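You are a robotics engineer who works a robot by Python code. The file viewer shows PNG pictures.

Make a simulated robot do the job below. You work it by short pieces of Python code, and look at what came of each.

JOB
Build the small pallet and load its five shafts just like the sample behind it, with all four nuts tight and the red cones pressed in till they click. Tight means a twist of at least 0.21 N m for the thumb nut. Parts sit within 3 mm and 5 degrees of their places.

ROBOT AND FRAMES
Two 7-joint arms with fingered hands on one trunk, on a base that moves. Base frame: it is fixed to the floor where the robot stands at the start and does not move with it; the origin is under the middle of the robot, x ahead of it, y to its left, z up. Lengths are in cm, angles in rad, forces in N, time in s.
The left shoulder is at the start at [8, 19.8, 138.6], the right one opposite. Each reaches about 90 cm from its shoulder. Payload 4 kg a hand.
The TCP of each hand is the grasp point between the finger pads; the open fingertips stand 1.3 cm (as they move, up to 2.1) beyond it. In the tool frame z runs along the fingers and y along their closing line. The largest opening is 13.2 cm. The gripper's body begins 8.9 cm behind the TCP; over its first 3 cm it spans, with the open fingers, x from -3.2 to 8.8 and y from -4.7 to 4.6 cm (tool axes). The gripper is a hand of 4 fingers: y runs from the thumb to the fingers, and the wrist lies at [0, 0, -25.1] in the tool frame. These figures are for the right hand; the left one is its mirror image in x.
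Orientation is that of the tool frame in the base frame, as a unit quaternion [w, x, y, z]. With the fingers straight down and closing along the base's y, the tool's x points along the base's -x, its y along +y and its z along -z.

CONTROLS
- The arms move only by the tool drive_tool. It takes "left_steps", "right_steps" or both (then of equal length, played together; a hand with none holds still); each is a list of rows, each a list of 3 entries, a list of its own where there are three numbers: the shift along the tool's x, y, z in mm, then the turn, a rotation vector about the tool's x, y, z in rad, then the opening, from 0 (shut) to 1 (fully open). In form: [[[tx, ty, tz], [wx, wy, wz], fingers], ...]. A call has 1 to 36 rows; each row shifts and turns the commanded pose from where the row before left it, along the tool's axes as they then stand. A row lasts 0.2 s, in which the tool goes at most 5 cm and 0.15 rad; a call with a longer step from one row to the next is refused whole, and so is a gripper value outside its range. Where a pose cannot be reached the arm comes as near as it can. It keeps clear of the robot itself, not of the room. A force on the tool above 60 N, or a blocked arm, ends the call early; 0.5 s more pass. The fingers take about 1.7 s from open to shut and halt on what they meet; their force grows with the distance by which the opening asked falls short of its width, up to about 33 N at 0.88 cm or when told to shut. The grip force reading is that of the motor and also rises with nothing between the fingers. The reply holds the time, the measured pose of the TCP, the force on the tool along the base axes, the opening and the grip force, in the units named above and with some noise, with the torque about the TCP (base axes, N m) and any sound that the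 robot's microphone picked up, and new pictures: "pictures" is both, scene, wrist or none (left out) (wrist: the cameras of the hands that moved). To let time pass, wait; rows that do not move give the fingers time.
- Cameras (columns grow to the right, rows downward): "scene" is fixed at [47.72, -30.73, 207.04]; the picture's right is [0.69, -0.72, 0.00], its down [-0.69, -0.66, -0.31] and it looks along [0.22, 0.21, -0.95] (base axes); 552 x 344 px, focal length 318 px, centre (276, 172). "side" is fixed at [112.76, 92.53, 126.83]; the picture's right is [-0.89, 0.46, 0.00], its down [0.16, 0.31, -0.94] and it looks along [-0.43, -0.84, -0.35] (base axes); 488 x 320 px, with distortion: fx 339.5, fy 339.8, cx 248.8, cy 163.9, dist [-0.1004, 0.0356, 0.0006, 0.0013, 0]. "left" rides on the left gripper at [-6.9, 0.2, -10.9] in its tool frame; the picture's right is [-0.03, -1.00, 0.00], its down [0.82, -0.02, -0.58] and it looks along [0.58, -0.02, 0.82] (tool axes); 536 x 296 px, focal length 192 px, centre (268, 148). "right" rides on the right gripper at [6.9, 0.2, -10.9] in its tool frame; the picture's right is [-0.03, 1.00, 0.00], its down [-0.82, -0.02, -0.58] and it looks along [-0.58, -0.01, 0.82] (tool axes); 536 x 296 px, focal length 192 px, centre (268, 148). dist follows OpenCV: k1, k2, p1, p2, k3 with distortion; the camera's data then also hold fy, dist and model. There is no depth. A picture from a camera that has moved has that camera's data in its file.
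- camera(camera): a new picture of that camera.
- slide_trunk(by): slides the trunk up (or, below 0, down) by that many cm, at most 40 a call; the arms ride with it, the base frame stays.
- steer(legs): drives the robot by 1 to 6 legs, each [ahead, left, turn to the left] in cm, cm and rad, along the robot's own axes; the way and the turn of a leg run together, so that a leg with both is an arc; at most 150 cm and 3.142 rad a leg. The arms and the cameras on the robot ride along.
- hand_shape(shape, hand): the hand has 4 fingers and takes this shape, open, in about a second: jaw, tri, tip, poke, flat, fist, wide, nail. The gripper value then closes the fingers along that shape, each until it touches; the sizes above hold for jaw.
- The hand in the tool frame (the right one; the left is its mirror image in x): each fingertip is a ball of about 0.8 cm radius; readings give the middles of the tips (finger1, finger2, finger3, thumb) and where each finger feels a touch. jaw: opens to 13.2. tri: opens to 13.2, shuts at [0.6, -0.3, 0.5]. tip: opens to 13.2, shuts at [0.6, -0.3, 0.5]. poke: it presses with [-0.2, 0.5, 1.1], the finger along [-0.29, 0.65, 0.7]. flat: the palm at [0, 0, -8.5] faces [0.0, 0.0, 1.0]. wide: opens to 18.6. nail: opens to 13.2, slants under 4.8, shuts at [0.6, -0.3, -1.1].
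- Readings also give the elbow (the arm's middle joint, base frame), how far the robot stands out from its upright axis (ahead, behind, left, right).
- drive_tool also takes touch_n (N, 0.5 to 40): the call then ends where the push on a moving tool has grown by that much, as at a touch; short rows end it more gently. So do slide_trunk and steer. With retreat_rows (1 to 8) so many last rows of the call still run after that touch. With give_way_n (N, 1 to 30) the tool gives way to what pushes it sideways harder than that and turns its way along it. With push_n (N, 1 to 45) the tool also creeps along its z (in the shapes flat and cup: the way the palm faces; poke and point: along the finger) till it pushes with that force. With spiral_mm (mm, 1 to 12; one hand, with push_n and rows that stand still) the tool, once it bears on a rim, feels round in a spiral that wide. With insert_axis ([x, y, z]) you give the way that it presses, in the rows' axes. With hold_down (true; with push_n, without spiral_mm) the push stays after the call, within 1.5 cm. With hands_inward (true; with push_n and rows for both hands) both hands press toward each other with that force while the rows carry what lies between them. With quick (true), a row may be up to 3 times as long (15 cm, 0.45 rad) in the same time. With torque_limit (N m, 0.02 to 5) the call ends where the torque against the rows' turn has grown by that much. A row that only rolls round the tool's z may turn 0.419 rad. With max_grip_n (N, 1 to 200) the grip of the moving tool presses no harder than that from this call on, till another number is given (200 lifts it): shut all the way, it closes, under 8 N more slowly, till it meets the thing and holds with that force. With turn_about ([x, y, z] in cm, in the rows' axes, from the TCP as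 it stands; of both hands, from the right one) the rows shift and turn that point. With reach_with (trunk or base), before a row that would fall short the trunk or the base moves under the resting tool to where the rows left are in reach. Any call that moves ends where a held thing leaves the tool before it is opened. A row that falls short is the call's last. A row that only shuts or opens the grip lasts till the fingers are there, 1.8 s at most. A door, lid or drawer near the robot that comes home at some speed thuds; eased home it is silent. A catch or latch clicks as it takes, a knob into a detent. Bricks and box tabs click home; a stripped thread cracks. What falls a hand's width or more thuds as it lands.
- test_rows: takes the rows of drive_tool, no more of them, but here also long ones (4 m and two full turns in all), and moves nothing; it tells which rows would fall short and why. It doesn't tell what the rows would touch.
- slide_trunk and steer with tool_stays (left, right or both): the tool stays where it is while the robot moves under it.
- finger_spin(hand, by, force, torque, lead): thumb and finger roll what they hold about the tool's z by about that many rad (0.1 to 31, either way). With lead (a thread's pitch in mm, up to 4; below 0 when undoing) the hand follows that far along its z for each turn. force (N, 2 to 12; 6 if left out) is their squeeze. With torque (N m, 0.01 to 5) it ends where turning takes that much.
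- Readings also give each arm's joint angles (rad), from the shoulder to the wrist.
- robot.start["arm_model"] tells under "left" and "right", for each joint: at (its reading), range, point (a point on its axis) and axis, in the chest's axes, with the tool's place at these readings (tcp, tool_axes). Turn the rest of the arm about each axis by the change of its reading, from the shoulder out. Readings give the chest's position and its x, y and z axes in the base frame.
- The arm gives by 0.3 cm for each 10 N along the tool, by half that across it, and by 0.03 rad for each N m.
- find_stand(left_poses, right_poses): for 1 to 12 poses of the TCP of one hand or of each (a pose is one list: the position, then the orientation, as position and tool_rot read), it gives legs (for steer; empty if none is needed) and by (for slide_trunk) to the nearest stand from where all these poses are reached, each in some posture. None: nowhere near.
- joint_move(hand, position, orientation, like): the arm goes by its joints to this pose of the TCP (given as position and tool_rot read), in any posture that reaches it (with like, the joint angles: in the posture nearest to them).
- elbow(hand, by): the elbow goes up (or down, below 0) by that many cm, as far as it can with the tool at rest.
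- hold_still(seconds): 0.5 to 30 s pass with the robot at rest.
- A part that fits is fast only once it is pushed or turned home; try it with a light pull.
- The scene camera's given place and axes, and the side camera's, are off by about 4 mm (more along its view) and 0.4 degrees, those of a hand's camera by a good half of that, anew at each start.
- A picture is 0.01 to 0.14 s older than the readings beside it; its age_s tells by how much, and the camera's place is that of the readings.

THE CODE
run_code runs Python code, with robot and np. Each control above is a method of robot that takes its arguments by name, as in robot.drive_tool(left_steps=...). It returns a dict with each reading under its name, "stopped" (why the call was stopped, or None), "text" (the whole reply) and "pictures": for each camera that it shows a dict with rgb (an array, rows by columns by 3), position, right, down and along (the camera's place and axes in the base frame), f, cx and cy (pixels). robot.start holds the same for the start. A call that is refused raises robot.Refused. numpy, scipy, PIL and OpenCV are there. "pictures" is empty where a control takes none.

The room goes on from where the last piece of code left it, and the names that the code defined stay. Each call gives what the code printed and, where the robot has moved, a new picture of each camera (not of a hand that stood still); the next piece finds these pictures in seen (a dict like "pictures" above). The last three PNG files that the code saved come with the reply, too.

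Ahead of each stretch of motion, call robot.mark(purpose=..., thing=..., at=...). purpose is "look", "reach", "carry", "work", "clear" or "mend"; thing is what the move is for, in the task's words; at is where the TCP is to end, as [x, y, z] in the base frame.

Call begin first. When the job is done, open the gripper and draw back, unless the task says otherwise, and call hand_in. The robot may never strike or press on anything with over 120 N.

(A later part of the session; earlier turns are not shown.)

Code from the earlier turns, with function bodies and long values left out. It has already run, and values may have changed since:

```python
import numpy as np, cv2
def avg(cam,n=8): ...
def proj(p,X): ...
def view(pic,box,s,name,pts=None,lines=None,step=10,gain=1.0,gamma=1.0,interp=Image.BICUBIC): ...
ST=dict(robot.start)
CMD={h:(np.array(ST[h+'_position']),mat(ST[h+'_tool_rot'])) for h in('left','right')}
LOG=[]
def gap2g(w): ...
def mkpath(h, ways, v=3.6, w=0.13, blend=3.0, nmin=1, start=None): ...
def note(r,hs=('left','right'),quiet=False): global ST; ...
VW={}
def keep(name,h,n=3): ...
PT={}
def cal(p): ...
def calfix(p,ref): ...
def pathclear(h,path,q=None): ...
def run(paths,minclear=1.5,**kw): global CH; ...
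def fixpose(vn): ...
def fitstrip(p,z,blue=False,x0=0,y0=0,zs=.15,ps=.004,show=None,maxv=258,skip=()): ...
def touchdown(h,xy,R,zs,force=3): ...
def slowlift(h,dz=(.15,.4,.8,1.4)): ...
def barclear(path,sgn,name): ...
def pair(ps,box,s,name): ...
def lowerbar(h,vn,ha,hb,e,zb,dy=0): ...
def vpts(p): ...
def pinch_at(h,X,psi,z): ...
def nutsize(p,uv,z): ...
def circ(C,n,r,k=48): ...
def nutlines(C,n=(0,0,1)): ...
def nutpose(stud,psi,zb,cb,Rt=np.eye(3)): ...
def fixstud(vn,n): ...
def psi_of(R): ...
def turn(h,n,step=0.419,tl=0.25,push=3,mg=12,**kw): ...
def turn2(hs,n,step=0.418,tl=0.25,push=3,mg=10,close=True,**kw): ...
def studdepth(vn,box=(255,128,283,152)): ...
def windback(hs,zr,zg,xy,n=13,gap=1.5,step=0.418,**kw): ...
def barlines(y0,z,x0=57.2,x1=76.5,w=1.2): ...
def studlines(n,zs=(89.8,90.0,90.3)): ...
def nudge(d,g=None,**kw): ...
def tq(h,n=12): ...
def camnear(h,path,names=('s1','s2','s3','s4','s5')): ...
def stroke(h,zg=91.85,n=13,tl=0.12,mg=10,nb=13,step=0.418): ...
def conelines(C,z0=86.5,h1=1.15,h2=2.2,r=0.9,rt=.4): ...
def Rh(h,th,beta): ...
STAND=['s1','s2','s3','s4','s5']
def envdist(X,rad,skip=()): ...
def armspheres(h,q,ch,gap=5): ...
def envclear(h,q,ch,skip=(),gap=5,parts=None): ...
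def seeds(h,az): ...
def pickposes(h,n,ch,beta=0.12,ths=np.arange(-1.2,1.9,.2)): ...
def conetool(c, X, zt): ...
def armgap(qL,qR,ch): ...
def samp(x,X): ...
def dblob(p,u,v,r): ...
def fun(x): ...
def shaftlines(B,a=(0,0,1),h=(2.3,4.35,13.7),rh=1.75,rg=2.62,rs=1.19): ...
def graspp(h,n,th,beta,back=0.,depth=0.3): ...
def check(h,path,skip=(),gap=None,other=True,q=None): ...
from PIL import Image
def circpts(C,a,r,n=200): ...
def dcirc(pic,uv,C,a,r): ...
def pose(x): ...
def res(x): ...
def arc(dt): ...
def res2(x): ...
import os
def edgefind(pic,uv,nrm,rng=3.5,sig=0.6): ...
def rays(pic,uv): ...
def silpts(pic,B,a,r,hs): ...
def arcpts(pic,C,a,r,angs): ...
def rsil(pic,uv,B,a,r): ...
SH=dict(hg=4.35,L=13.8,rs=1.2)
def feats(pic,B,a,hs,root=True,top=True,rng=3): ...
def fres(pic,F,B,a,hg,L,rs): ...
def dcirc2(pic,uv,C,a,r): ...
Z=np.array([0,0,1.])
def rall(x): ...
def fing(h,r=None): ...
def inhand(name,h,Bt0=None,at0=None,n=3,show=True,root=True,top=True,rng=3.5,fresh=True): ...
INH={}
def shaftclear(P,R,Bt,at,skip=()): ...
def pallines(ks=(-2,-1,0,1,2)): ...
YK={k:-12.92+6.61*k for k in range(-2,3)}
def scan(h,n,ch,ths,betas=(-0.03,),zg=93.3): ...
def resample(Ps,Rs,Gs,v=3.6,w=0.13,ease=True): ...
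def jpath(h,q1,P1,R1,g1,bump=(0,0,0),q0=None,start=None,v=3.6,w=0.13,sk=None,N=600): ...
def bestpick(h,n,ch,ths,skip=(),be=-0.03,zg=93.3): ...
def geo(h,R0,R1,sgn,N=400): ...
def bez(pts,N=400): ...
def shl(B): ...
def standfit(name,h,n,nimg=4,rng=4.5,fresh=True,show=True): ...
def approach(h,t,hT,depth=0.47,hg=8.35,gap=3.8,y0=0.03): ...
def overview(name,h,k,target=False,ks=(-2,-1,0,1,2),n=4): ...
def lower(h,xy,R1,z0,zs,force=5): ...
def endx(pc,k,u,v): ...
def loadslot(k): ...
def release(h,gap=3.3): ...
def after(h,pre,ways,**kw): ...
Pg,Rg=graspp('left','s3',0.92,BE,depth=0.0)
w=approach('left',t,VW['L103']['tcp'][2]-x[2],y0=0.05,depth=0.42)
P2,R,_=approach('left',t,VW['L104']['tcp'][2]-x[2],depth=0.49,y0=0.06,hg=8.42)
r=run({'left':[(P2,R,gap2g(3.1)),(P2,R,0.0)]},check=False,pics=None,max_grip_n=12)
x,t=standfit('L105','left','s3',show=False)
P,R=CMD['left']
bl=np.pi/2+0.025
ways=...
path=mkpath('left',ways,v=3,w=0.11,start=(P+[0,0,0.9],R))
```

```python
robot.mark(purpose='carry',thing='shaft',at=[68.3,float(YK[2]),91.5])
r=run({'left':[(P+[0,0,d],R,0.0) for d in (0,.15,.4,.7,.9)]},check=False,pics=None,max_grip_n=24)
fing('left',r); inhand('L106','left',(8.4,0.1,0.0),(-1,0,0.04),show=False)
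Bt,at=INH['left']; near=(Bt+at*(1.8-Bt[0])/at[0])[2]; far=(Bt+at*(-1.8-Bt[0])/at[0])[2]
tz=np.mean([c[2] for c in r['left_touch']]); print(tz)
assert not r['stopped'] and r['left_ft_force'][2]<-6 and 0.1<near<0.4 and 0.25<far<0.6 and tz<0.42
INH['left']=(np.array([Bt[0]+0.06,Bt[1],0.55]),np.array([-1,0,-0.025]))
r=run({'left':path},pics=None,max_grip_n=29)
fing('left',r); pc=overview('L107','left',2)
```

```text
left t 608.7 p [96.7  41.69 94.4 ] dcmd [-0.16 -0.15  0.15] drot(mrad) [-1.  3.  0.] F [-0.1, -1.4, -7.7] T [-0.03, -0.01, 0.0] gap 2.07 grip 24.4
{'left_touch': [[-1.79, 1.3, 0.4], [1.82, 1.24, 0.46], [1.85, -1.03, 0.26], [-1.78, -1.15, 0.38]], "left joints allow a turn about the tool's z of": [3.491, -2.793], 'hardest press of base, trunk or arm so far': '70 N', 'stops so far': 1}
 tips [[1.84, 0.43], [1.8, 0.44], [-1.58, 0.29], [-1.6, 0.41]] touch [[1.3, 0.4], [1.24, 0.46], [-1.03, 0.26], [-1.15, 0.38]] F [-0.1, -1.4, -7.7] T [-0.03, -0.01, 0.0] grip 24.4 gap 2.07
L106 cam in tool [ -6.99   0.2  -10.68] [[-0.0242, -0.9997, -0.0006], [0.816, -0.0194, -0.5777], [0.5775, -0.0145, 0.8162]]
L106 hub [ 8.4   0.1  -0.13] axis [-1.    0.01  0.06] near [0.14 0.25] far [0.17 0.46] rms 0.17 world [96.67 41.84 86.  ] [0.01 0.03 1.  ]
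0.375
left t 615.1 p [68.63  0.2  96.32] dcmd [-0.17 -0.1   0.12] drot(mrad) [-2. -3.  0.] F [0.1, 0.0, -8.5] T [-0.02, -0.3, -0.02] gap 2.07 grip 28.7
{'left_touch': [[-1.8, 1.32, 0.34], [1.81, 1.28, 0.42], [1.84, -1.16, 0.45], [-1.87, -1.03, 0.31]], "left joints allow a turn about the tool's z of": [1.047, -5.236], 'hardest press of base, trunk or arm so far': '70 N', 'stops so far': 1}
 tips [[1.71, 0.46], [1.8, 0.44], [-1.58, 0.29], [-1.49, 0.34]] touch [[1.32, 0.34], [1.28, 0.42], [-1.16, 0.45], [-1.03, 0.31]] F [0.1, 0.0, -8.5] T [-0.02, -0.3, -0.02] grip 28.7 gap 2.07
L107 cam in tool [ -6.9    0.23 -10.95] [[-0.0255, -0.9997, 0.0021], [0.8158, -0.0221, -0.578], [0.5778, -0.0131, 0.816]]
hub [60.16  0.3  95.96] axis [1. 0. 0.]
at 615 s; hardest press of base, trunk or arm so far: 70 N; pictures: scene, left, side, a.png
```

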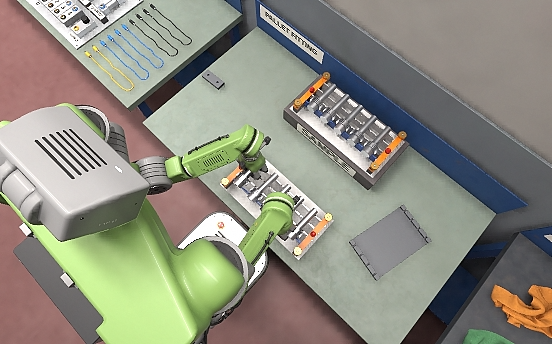

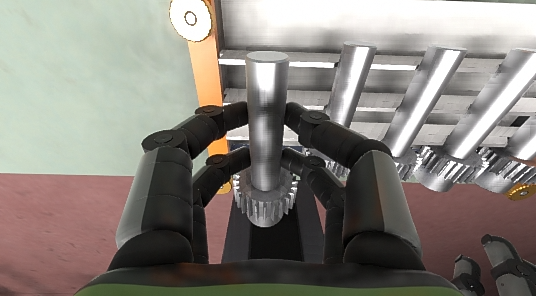

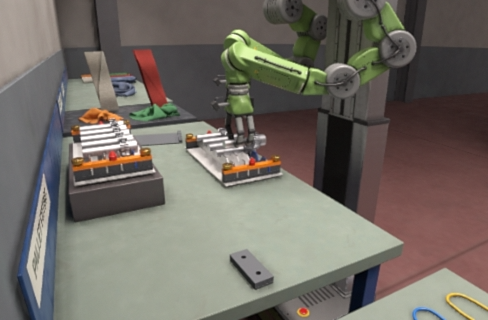

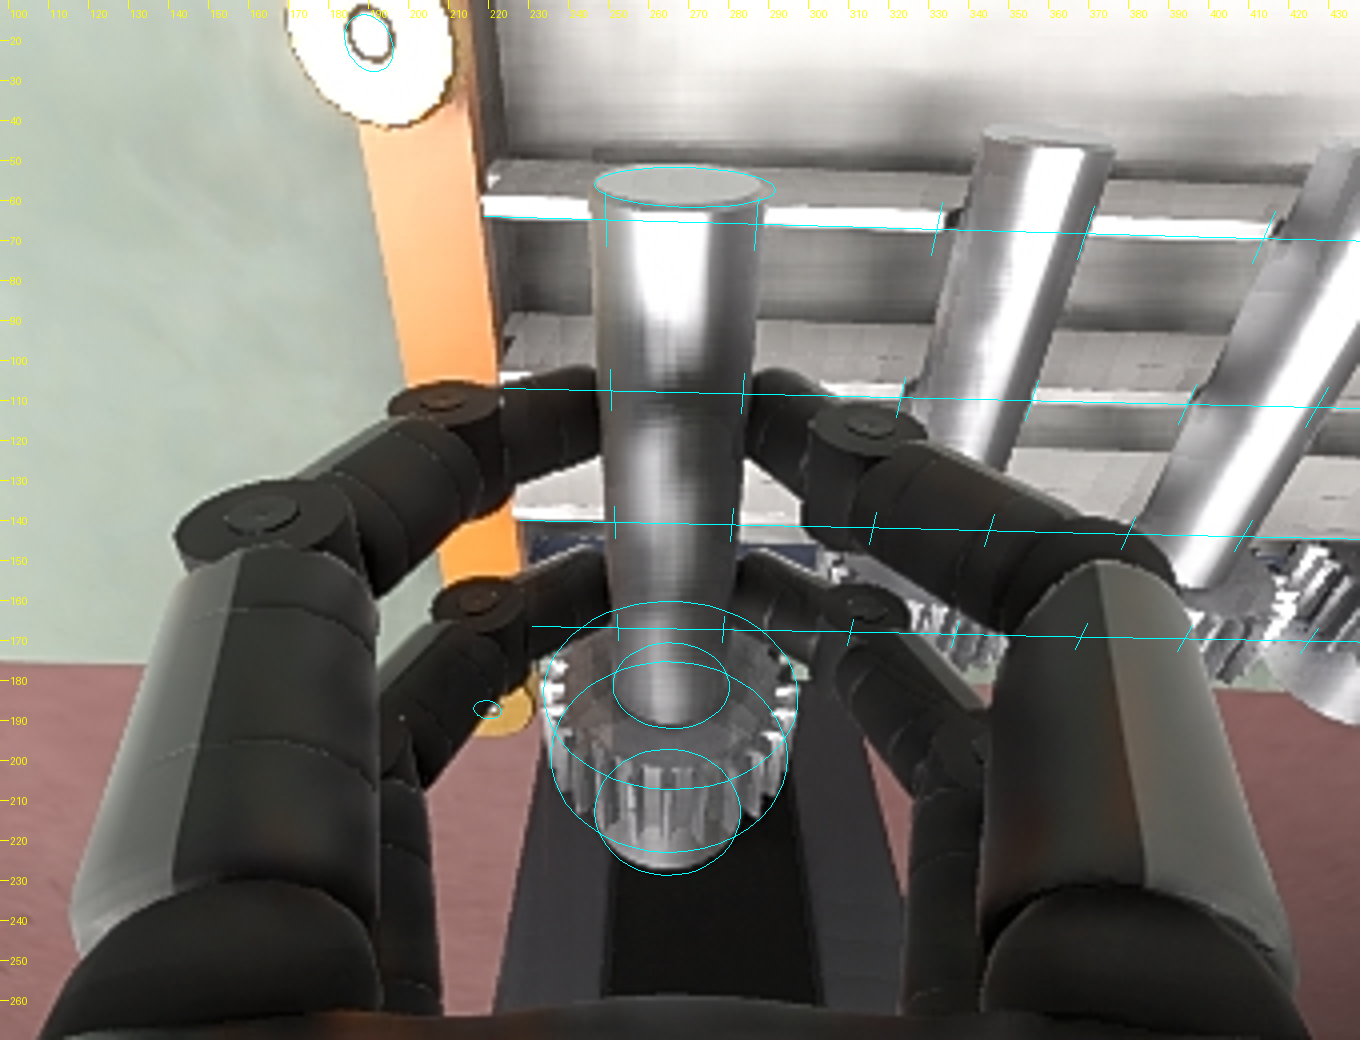

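```python
P,R=CMD['left']; xy=P[:2]+np.array([-0.08,-0.14])
r=lower('left',xy,Rh('left',-0.018,np.pi/2+0.035),ST['left_position'][2],[95.8,95.3,94.8,94.3,93.8,93.3,92.9,92.5,92.2,91.95,91.75,91.6,91.46,91.33,91.2,91.08,90.96,90.84])
fing('left',r); print(r.get('heard')); pc=overview('L108','left',2,target=True,ks=(1,2))
```

```text
left t 618.6 p [68.39  0.15 91.67] dcmd [-0.33 -0.01  0.83] drot(mrad) [-0.  1. -2.] F [0.5, 1.4, -5.4] T [0.06, -0.1, -0.07] gap 1.97 grip 29.0
STOPPED stopped in row 15 (left hand): the force on the tool changed by as much as was asked; the commanded pose now lies on the row's line, as far along as the tool got
{'left_touch': [[-1.76, 1.18, 0.33], [1.82, 1.31, 0.34], [1.75, -1.12, 0.32], [-1.9, -1.13, 0.34]], "left joints allow a turn about the tool's z of": [1.222, -5.236], 'hardest press of base, trunk or arm so far': '70 N', 'stops so far': 1, 'stopped in row 15 (left hand)': "the force on the tool changed by as much as was asked; the commanded pose now lies on the row's line, as far along as the tool got"}
 tips [[1.44, 0.44], [1.5, 0.34], [-1.38, 0.32], [-1.28, 0.37]] touch [[1.18, 0.33], [1.31, 0.34], [-1.12, 0.32], [-1.13, 0.34]] F [0.5, 1.4, -5.4] T [0.06, -0.1, -0.07] grip 29.0 gap 1.97
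None
L108 cam in tool [ -7.06   0.25 -10.99] [[-0.0264, -0.9997, 0.0022], [0.8155, -0.0228, -0.5783], [0.5782, -0.0134, 0.8158]]
hub [59.92  0.42 91.42] axis [ 1.   -0.02 -0.01]
at 619 s; hardest press of base, trunk or arm so far: 70 N; pictures: scene, left, side, a.png
```

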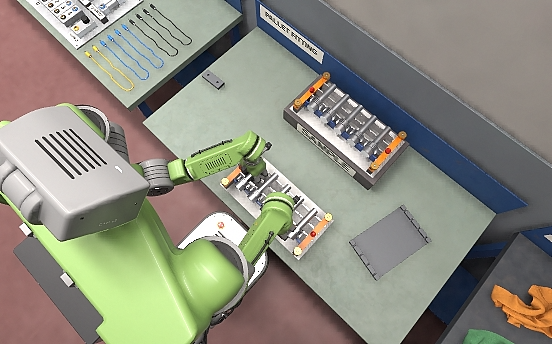

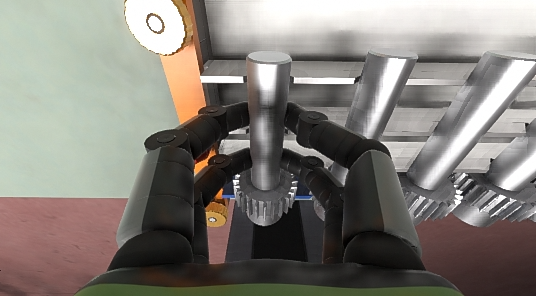

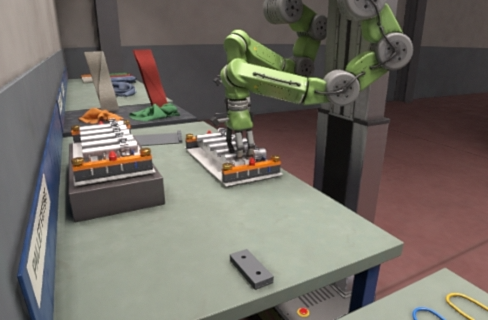

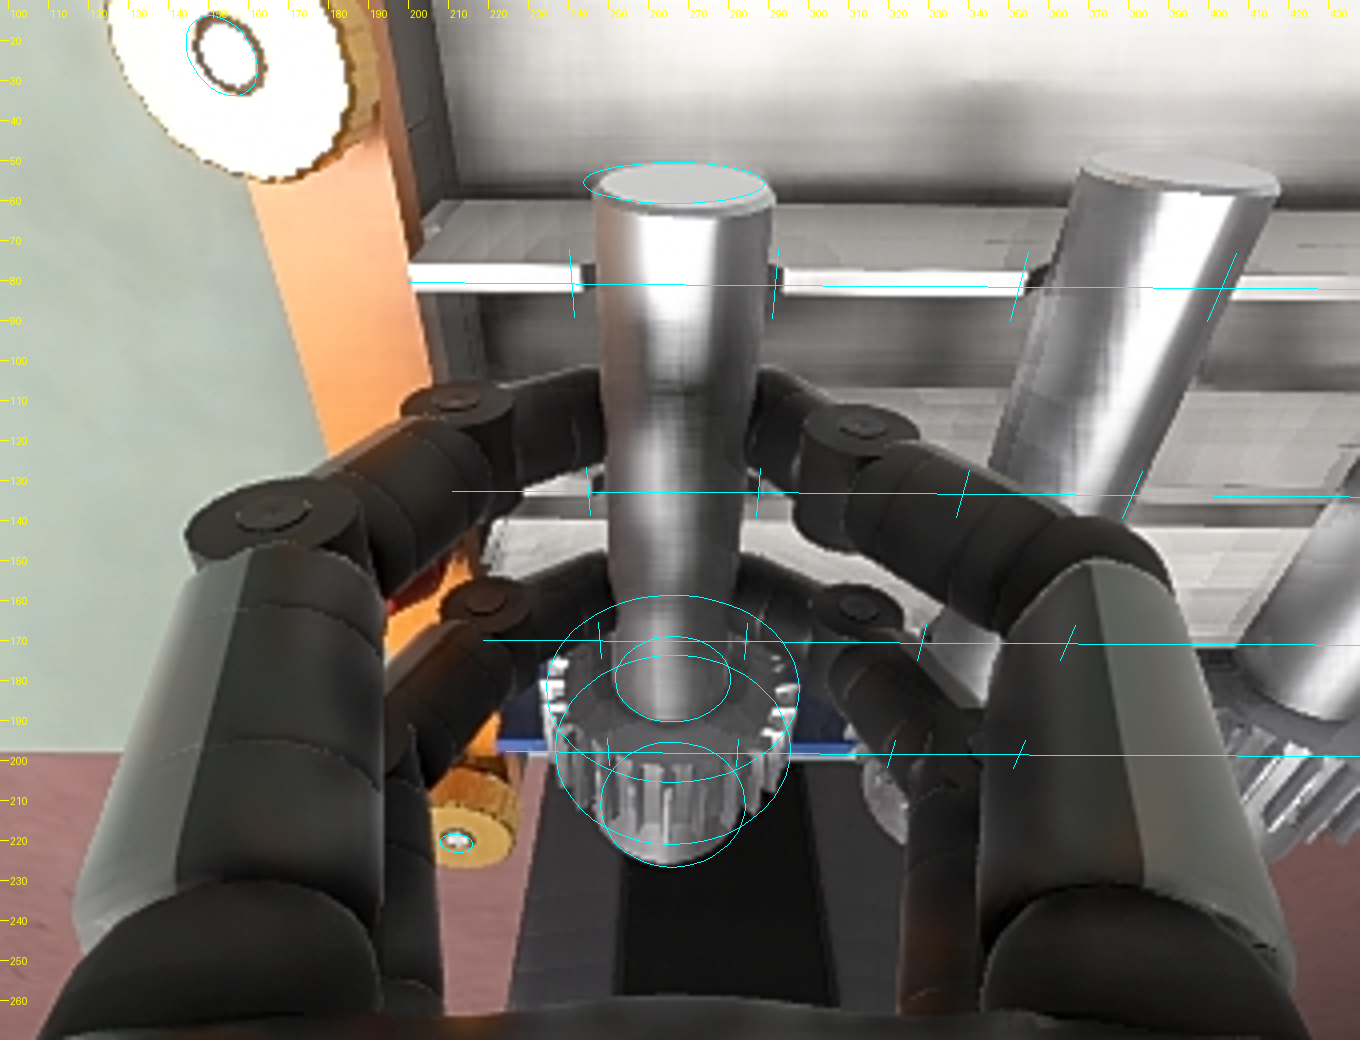

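```python
P,R=CMD['left']; P2=P+np.array([0.2,0.04,0.03]); P3=P2+[-0.04,0,-0.17]
r=run({'left':[(P2,R,0.0),(P2,R,0.0),(P3,R,0.0),(P3,R,0.0),(P3,R,0.0)]},check=False,pics=None)
fing('left',r); pc=overview('L109','left',2,target=True,ks=(1,2))
```

```text
left t 619.6 p [68.41  0.23 91.73] dcmd [-0.47  0.03  0.32] drot(mrad) [ 4.  3. -0.] F [-1.8, 0.5, -5.0] T [0.0, -0.04, -0.05] gap 1.97 grip 28.7
{'left_mean force': [-1.43, 0.92, -4.98], 'left_touch': [[-1.8, 1.19, 0.28], [1.82, 1.27, 0.34], [1.73, -1.08, 0.3], [-1.92, -1.15, 0.3]], 'right_mean force': [-0.07, -0.06, -0.3], "left joints allow a turn about the tool's z of": [1.222, -5.236], 'hardest press of base, trunk or arm so far': '70 N', 'stops so far': 1}
 tips [[1.44, 0.44], [1.5, 0.34], [-1.38, 0.32], [-1.45, 0.44]] touch [[1.19, 0.28], [1.27, 0.34], [-1.08, 0.3], [-1.15, 0.3]] F [-1.43, 0.92, -4.98] T [0.0, -0.04, -0.05] grip 28.7 gap 1.97
L109 cam in tool [ -7.1    0.26 -10.82] [[-0.0243, -0.9997, -0.0023], [0.8156, -0.0185, -0.5784], [0.5782, -0.0158, 0.8158]]
hub [59.94  0.49 91.5 ] axis [ 1.   -0.02 -0.01]
at 620 s; hardest press of base, trunk or arm so far: 70 N; pictures: scene, side, a.png
```

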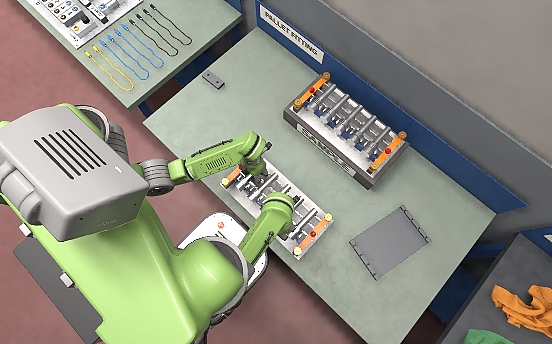

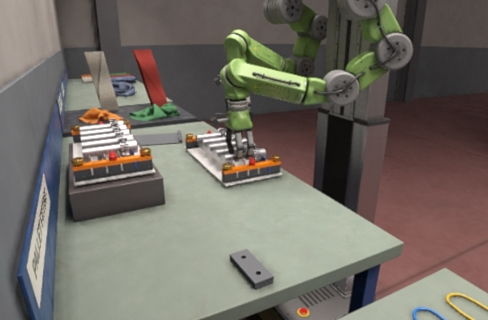

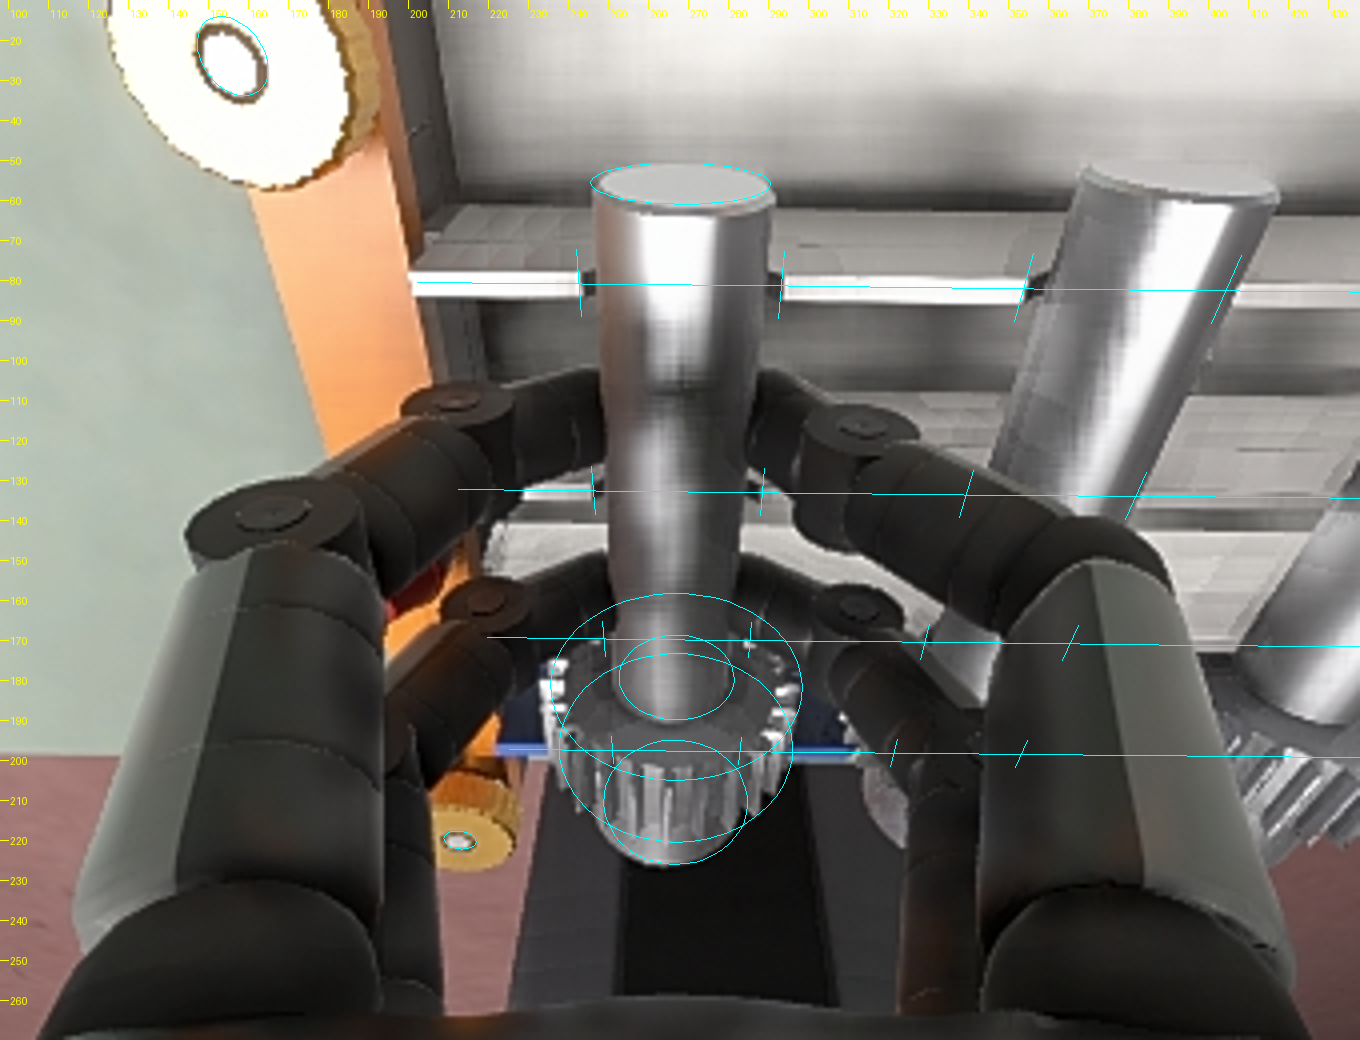

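```python
loadslot(2)
P,R=CMD['left']
robot.mark(purpose='clear',thing='shaft',at=[float(x) for x in P+[0,0,10]])
path=after('left',release('left',3.05),[(P+[0,0,5],R,None),(P+[0,0,10],R,gap2g(4.5))],v=2.8,blend=1.5)
print(pathclear('left',path))
r=run({'left':path},pics=None); print(r.get('heard'))
p=keep('L110','left',6); pc=cal(p)
sl=sum([shaftlines([59.96,YK[k],91.24],(1,0,0),h=(2.3,SH['hg'],SH['L']),rs=SH['rs'])[::4] for k in range(-2,3)],[])
view(pc,(168,0,536,200),4,'a.png',lines=sl+pallines(()),gamma=0.9)
p=keep('R70','right',8); pr=cal(p)
sl=sum([shaftlines([59.96,YK[k],91.24],(1,0,0),h=(2.3,SH['hg'],SH['L']),rs=SH['rs'])[:3] for k in range(-2,3)],[])
view(pr,(0,0,420,130),3.5,'b.png',lines=sl+pallines(()),gamma=1.1)
```

```text
(np.float64(8.6), 8, np.float64(0.0001), array([-0.5 , -0.7 ,  1.65,  0.99,  2.08,  2.62, -2.16]), np.float64(113.5))
left t 622.4 p [ 68.48   0.12 101.54] dcmd [-0.4  -0.08  0.13] drot(mrad) [-0.  1.  0.] F [-0.3, 0.0, 0.3] T [0.0, -0.01, 0.0] gap 4.45 grip 0.1
{"left joints allow a turn about the tool's z of": [0.698, -5.236], 'hardest press of base, trunk or arm so far': '70 N', 'stops so far': 1}
None
L110 cam in tool [ -6.89   0.44 -11.01] [[-0.0254, -0.9997, -0.0007], [0.817, -0.0204, -0.5763], [0.5761, -0.0152, 0.8173]]
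R70 cam in tool [  6.78   0.13 -10.98] [[-0.0275, 0.9997, -0.0012], [-0.8167, -0.0232, -0.5765], [-0.5764, -0.0148, 0.8171]]
at 622 s; hardest press of base, trunk or arm so far: 70 N; pictures: scene, left, side, a.png, b.png
```

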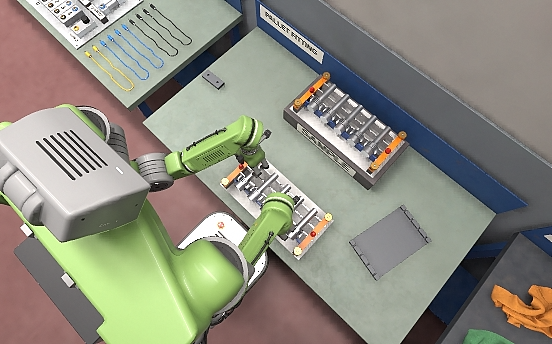

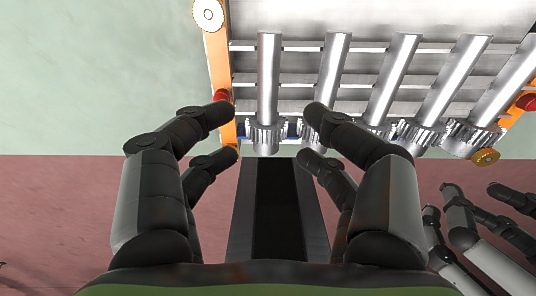

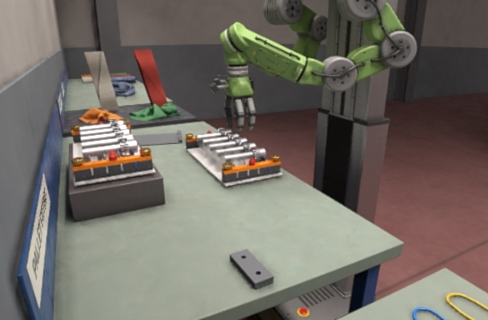

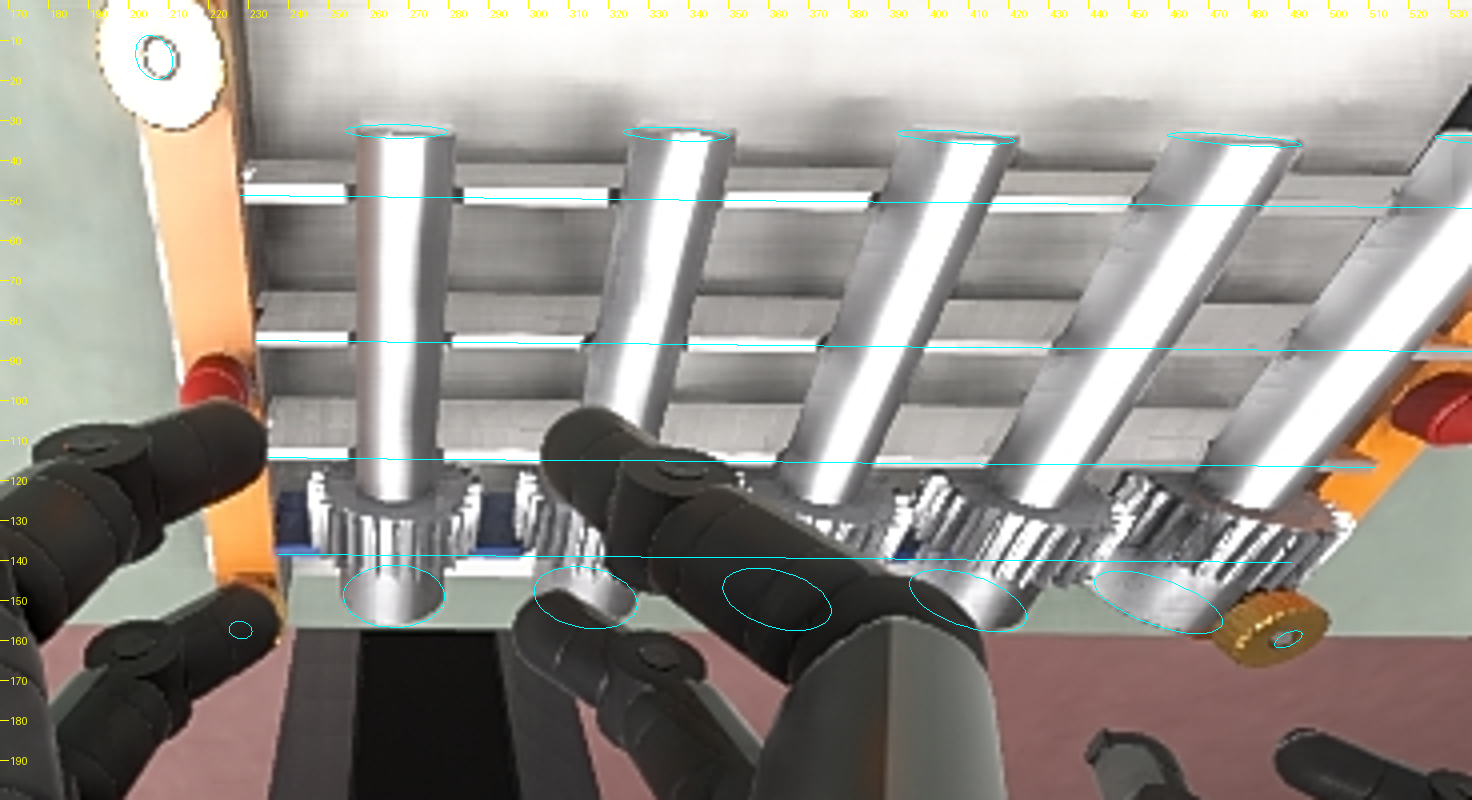

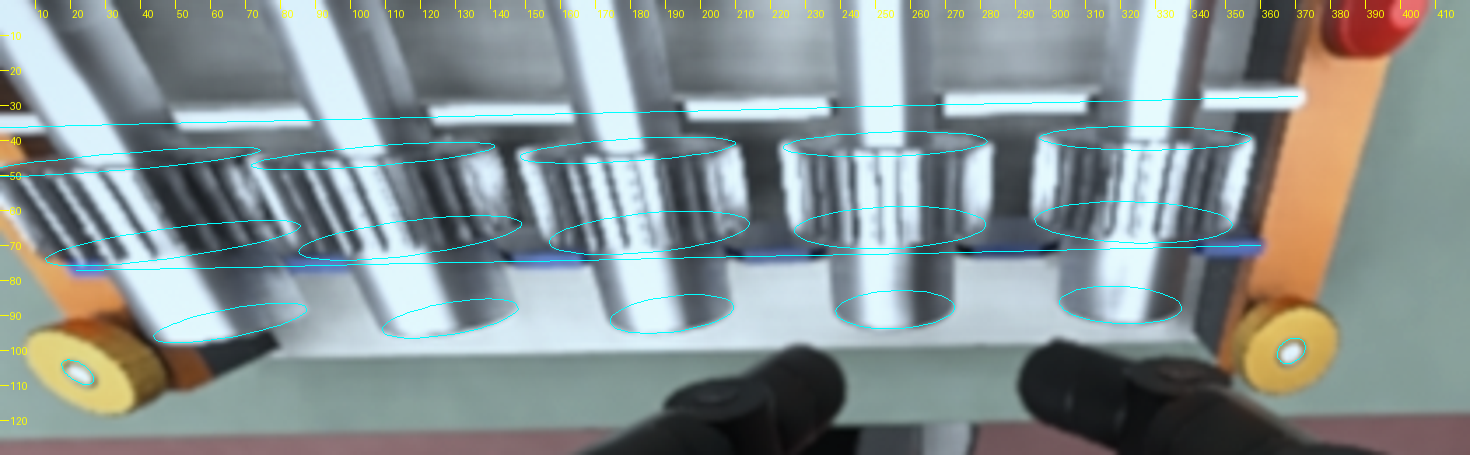

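```python
pd,_=avg('side',16); pd=calfix(pd,'D0')
print(PT['hL'],PT['hR'])
view(pd,(180,120,290,192),12,'a.png')
view(pd,(62,115,172,192),12,'b.png')
```

```text
[66.9   5.68 90.  ] [ 66.83 -31.43  90.  ]
at 622 s; hardest press of base, trunk or arm so far: 70 N; pictures: a.png, b.png
```

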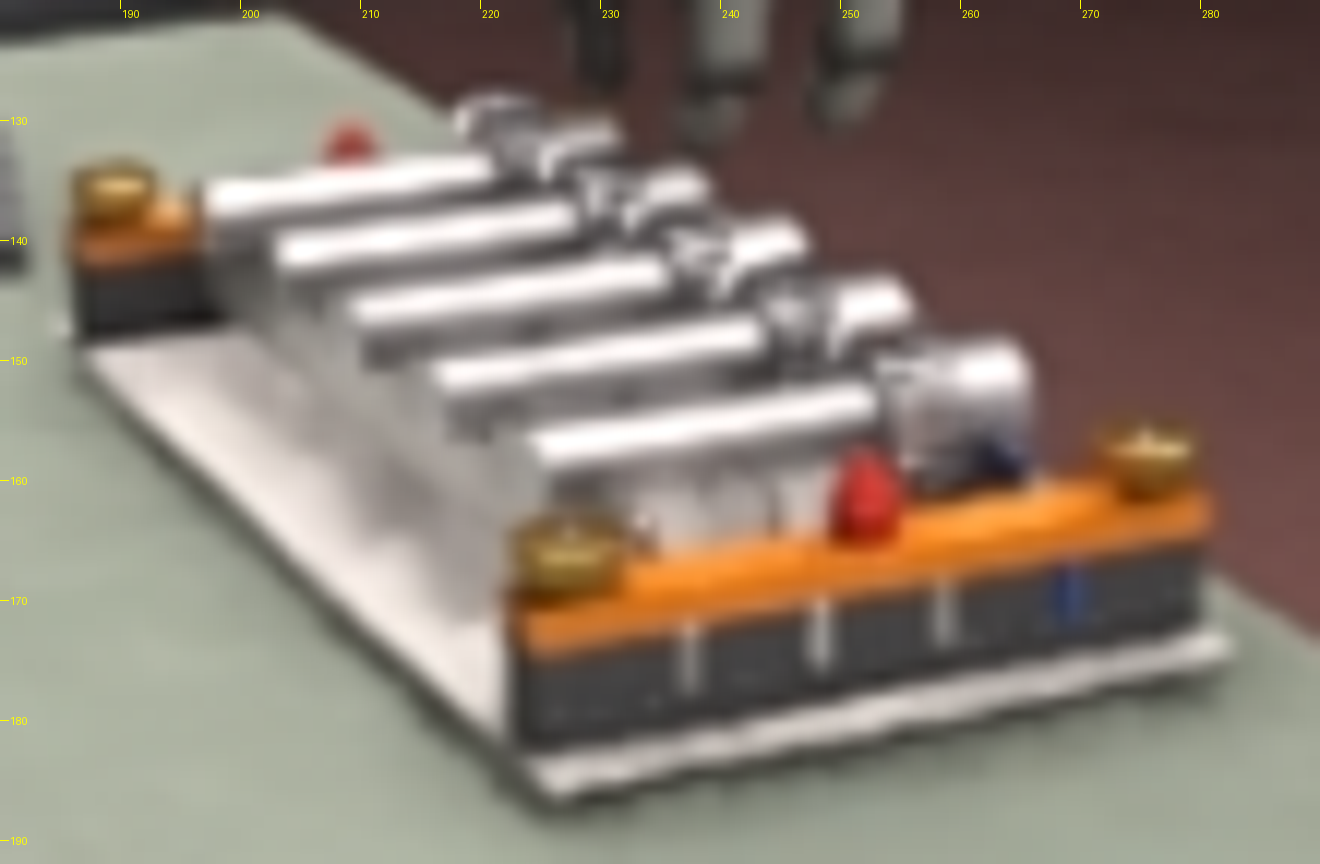

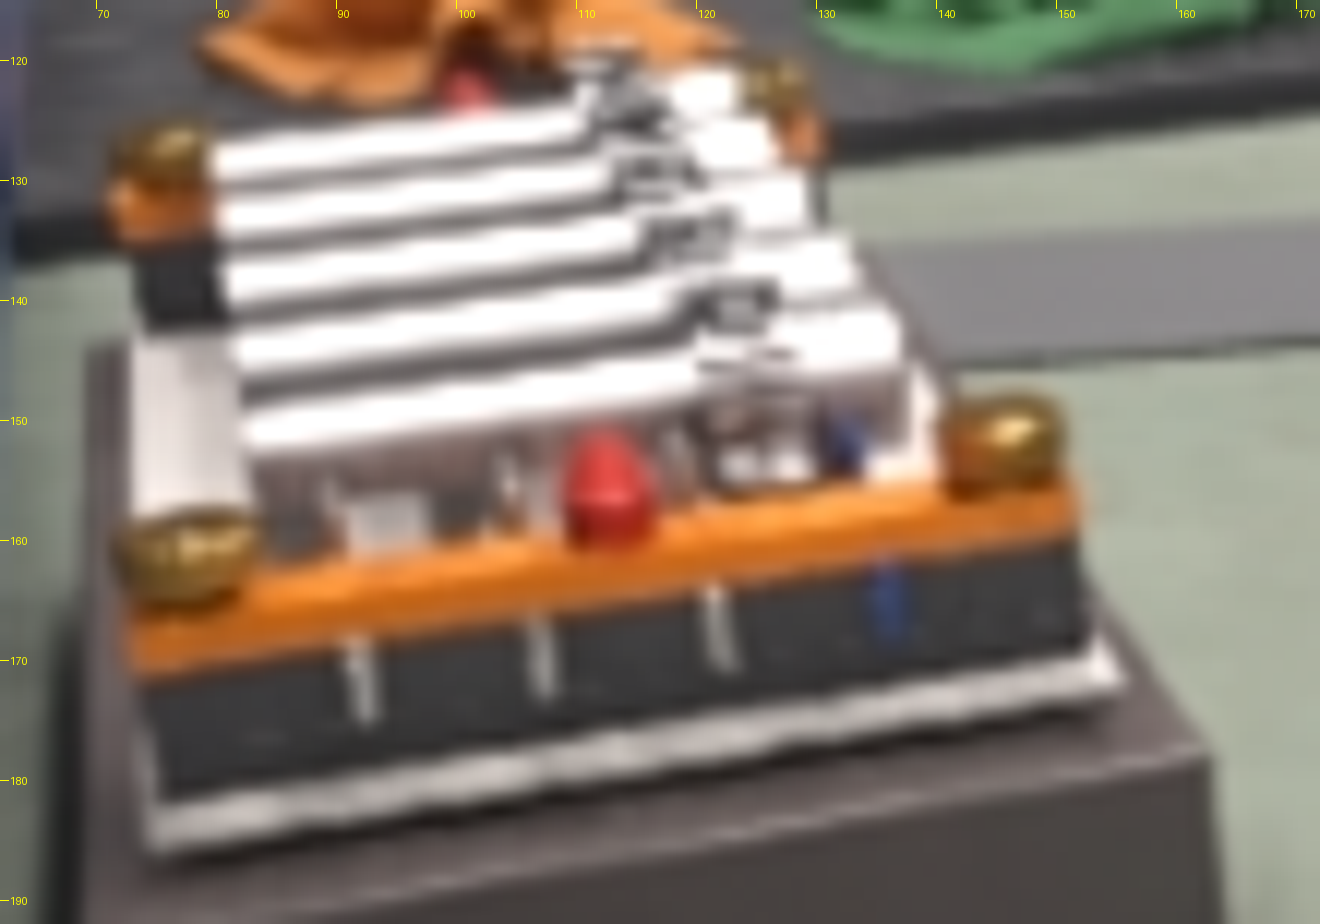

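```python
print([(i,l.get('clock'),l.get('heard')) for i,l in enumerate(LOG) if l.get('heard')], ST['hardest press of base, trunk or arm so far'])
ims=[]
for n,c in (('L110','hL'),('L110','hR'),('L102','hL'),('L95','hR')):
    p=cal(VW[n]); u,v=proj(p,PT[c]+[0,0,1]); u=int(min(max(u,25),511)); v=int(v)
    view(p,(u-25,v-25,u+25,v+25),8,'t.png',lines=conelines(PT[c],90.0,h2=2.25)); ims.append(Image.open('t.png').copy())
u,v=proj(pd,PT['hL']+[0,0,1]).astype(int); view(pd,(u-10,v-10,u+10,v+10),20,'t.png',lines=conelines(PT['hL'],90.0,h2=2.25)); ims.append(Image.open('t.png').copy())
os.remove('t.png')
W=Image.new('RGB',(2000,400)); [W.paste(im,(400*i,0)) for i,im in enumerate(ims)]; W.save('a.png')
ql,qr=np.array(ST['left_joint angles']),np.array(ST['right_joint angles']); CH=np.array(ST['chest position'])
print(min(envclear('left',ql,CH+[-d,0,0],gap=4.5) for d in range(0,26,2)),min(envclear('right',qr,CH+[-d,0,0],gap=3.2) for d in range(0,26,2)))
```

```text
[(160, 432.8, 'snap'), (169, 454.9, 'snap'), (171, 458.3, 'pop'), (178, 473.6, 'snap')] 70 N
(np.float64(6.4), 'g2', 'finger') (np.float64(5.4), 'g-1', 'finger')
at 622 s; hardest press of base, trunk or arm so far: 70 N; pictures: a.png
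```

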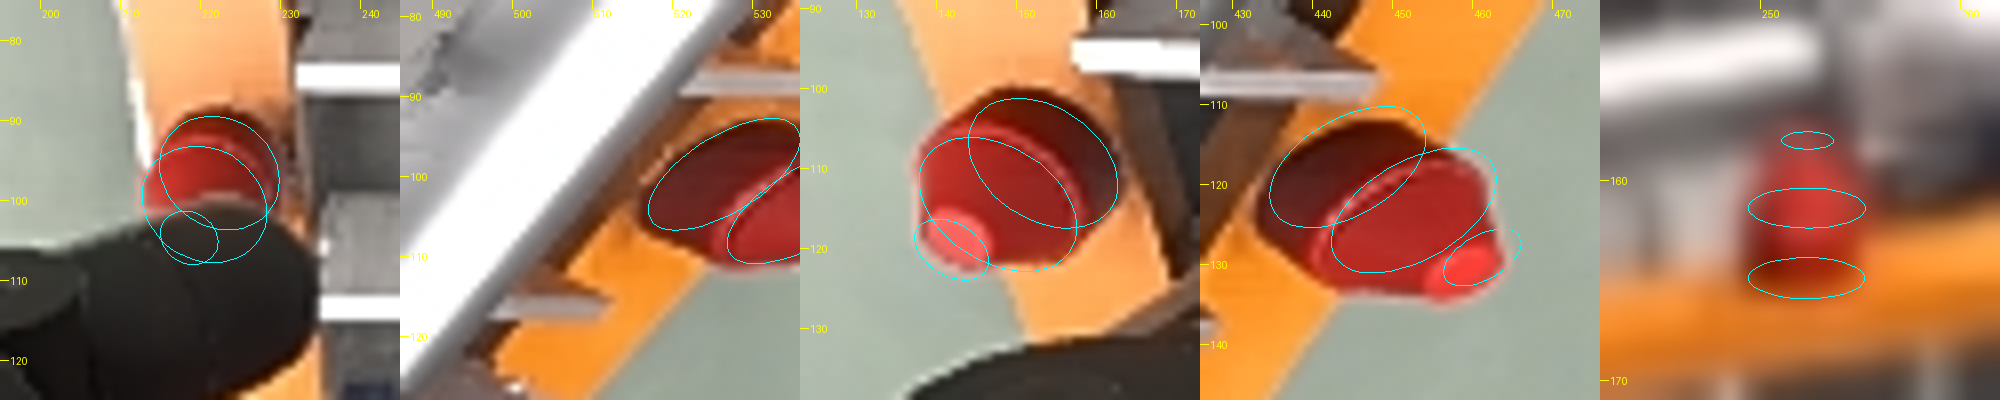

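```python
robot.mark(purpose='clear',thing='pallet',at=[46.5,0.1,101.5])
r=robot.steer(legs=[[-22.0,0.0,0.0]]); note(r,['left','right'],False); print(r.get('heard'))
ps,_=avg('scene',16); ps=calfix(ps,'S0')
view(ps,(210,60,420,270),6,'a.png')
S0=VW['S0']; W=Image.new('RGB',(1104,1376)); W.paste(Image.fromarray(S0['rgb']).resize((1104,688),Image.LANCZOS),(0,0)); W.paste(Image.fromarray(ps['rgb']).resize((1104,688),Image.LANCZOS),(0,688)); W.save('b.png')
```

```text
left t 624.0 p [ 45.6    0.09 101.94] dcmd [-23.28  -0.11   0.53] drot(mrad) [-2. -5.  2.] F [-0.2, -0.3, -0.2] T [0.01, -0.05, -0.01] gap 4.45 grip 0.1
right t 624.0 p [ 36.54 -20.78 100.48] dcmd [-22.97  -0.2    0.15] drot(mrad) [  4. -10.   0.] F [-0.5, 0.4, -1.0] T [0.02, -0.03, 0.0] gap 3.21 grip 0.0
{'hardest press of base, trunk or arm so far': '70 N', 'stops so far': 1}
None
at 624 s; hardest press of base, trunk or arm so far: 70 N; pictures: scene, right, left, side, a.png, b.png
```

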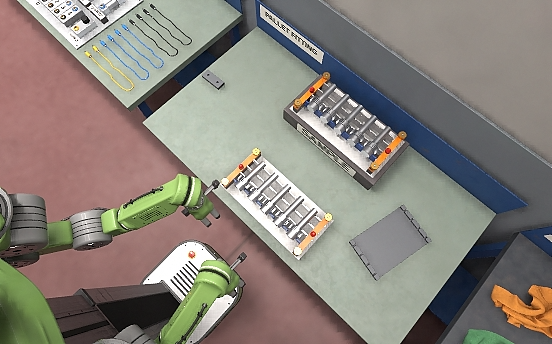

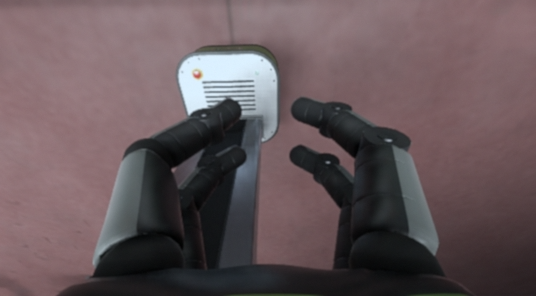

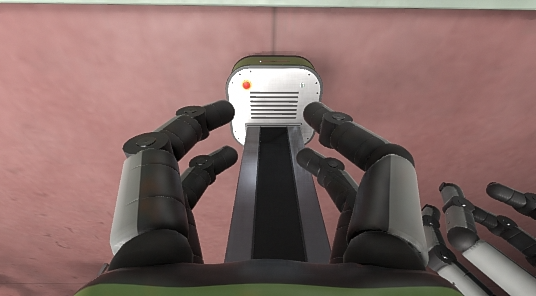

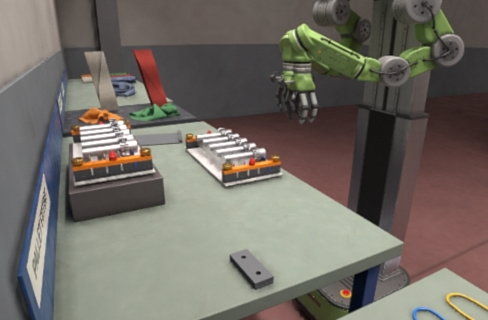

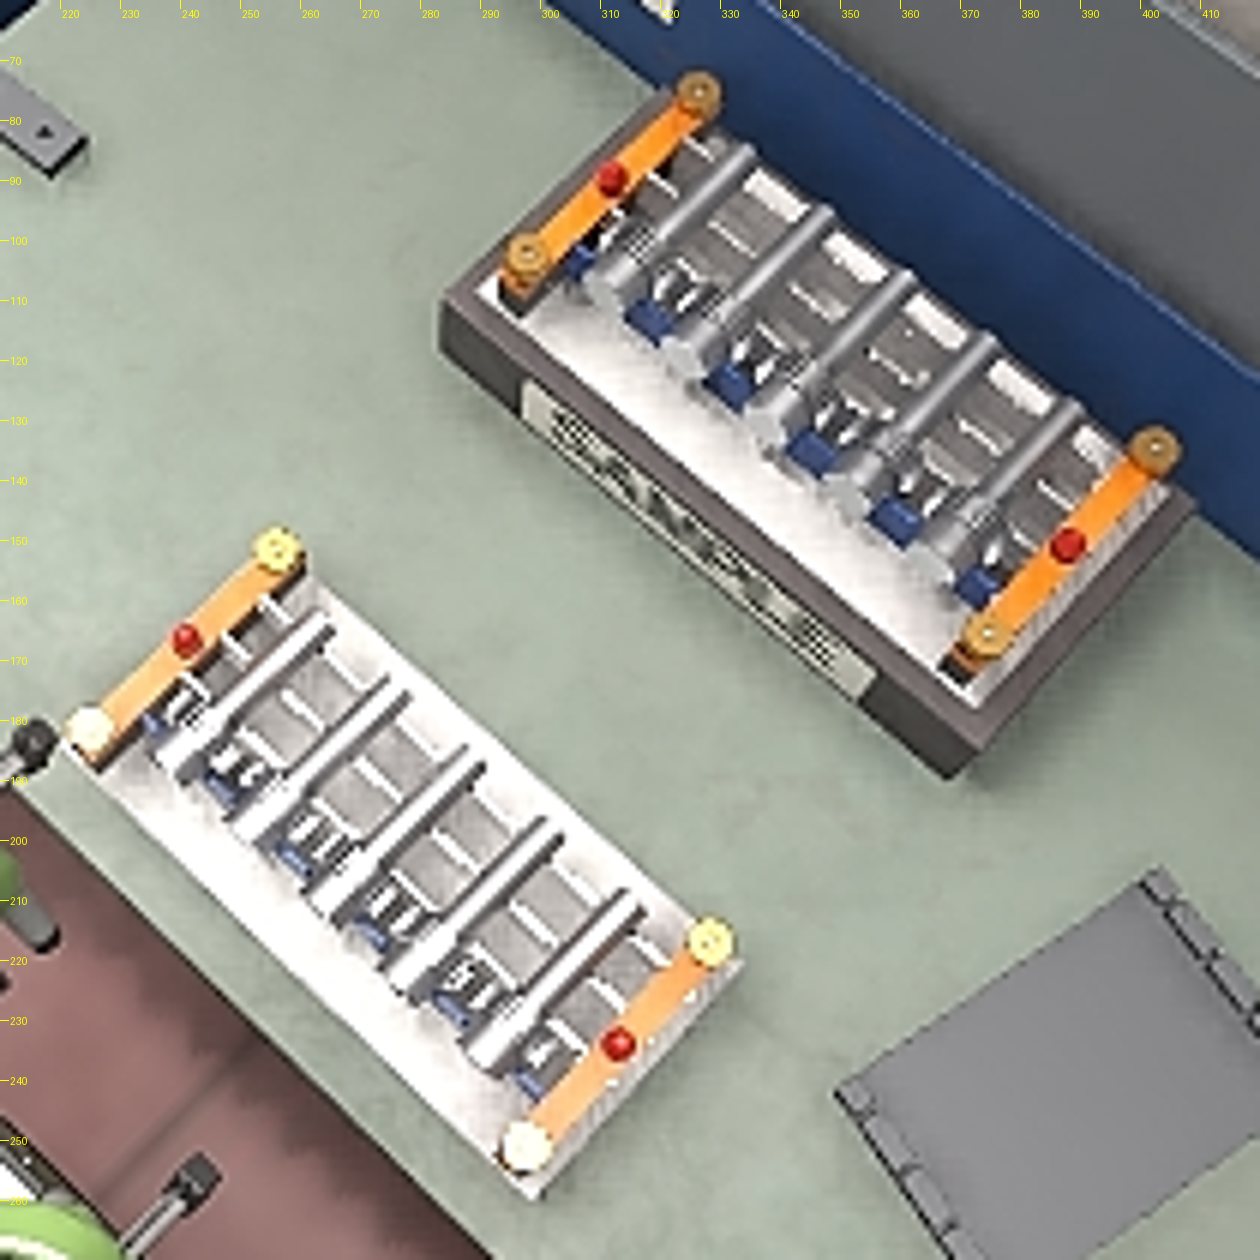

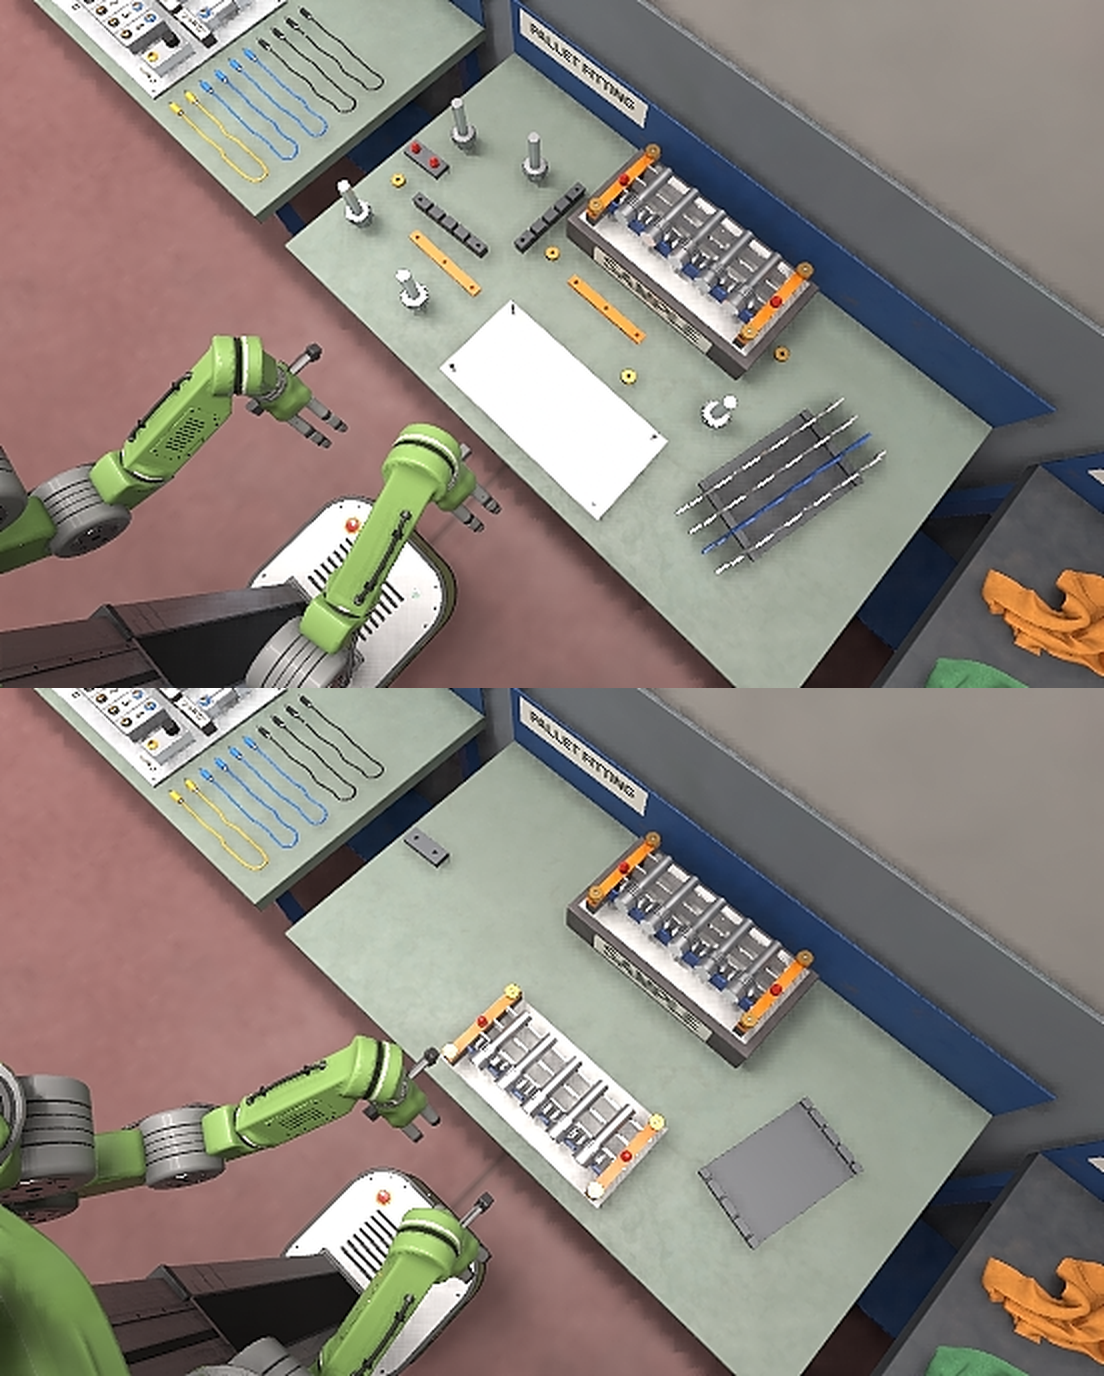

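Request:
hand_in()

```text
Handed in.
```

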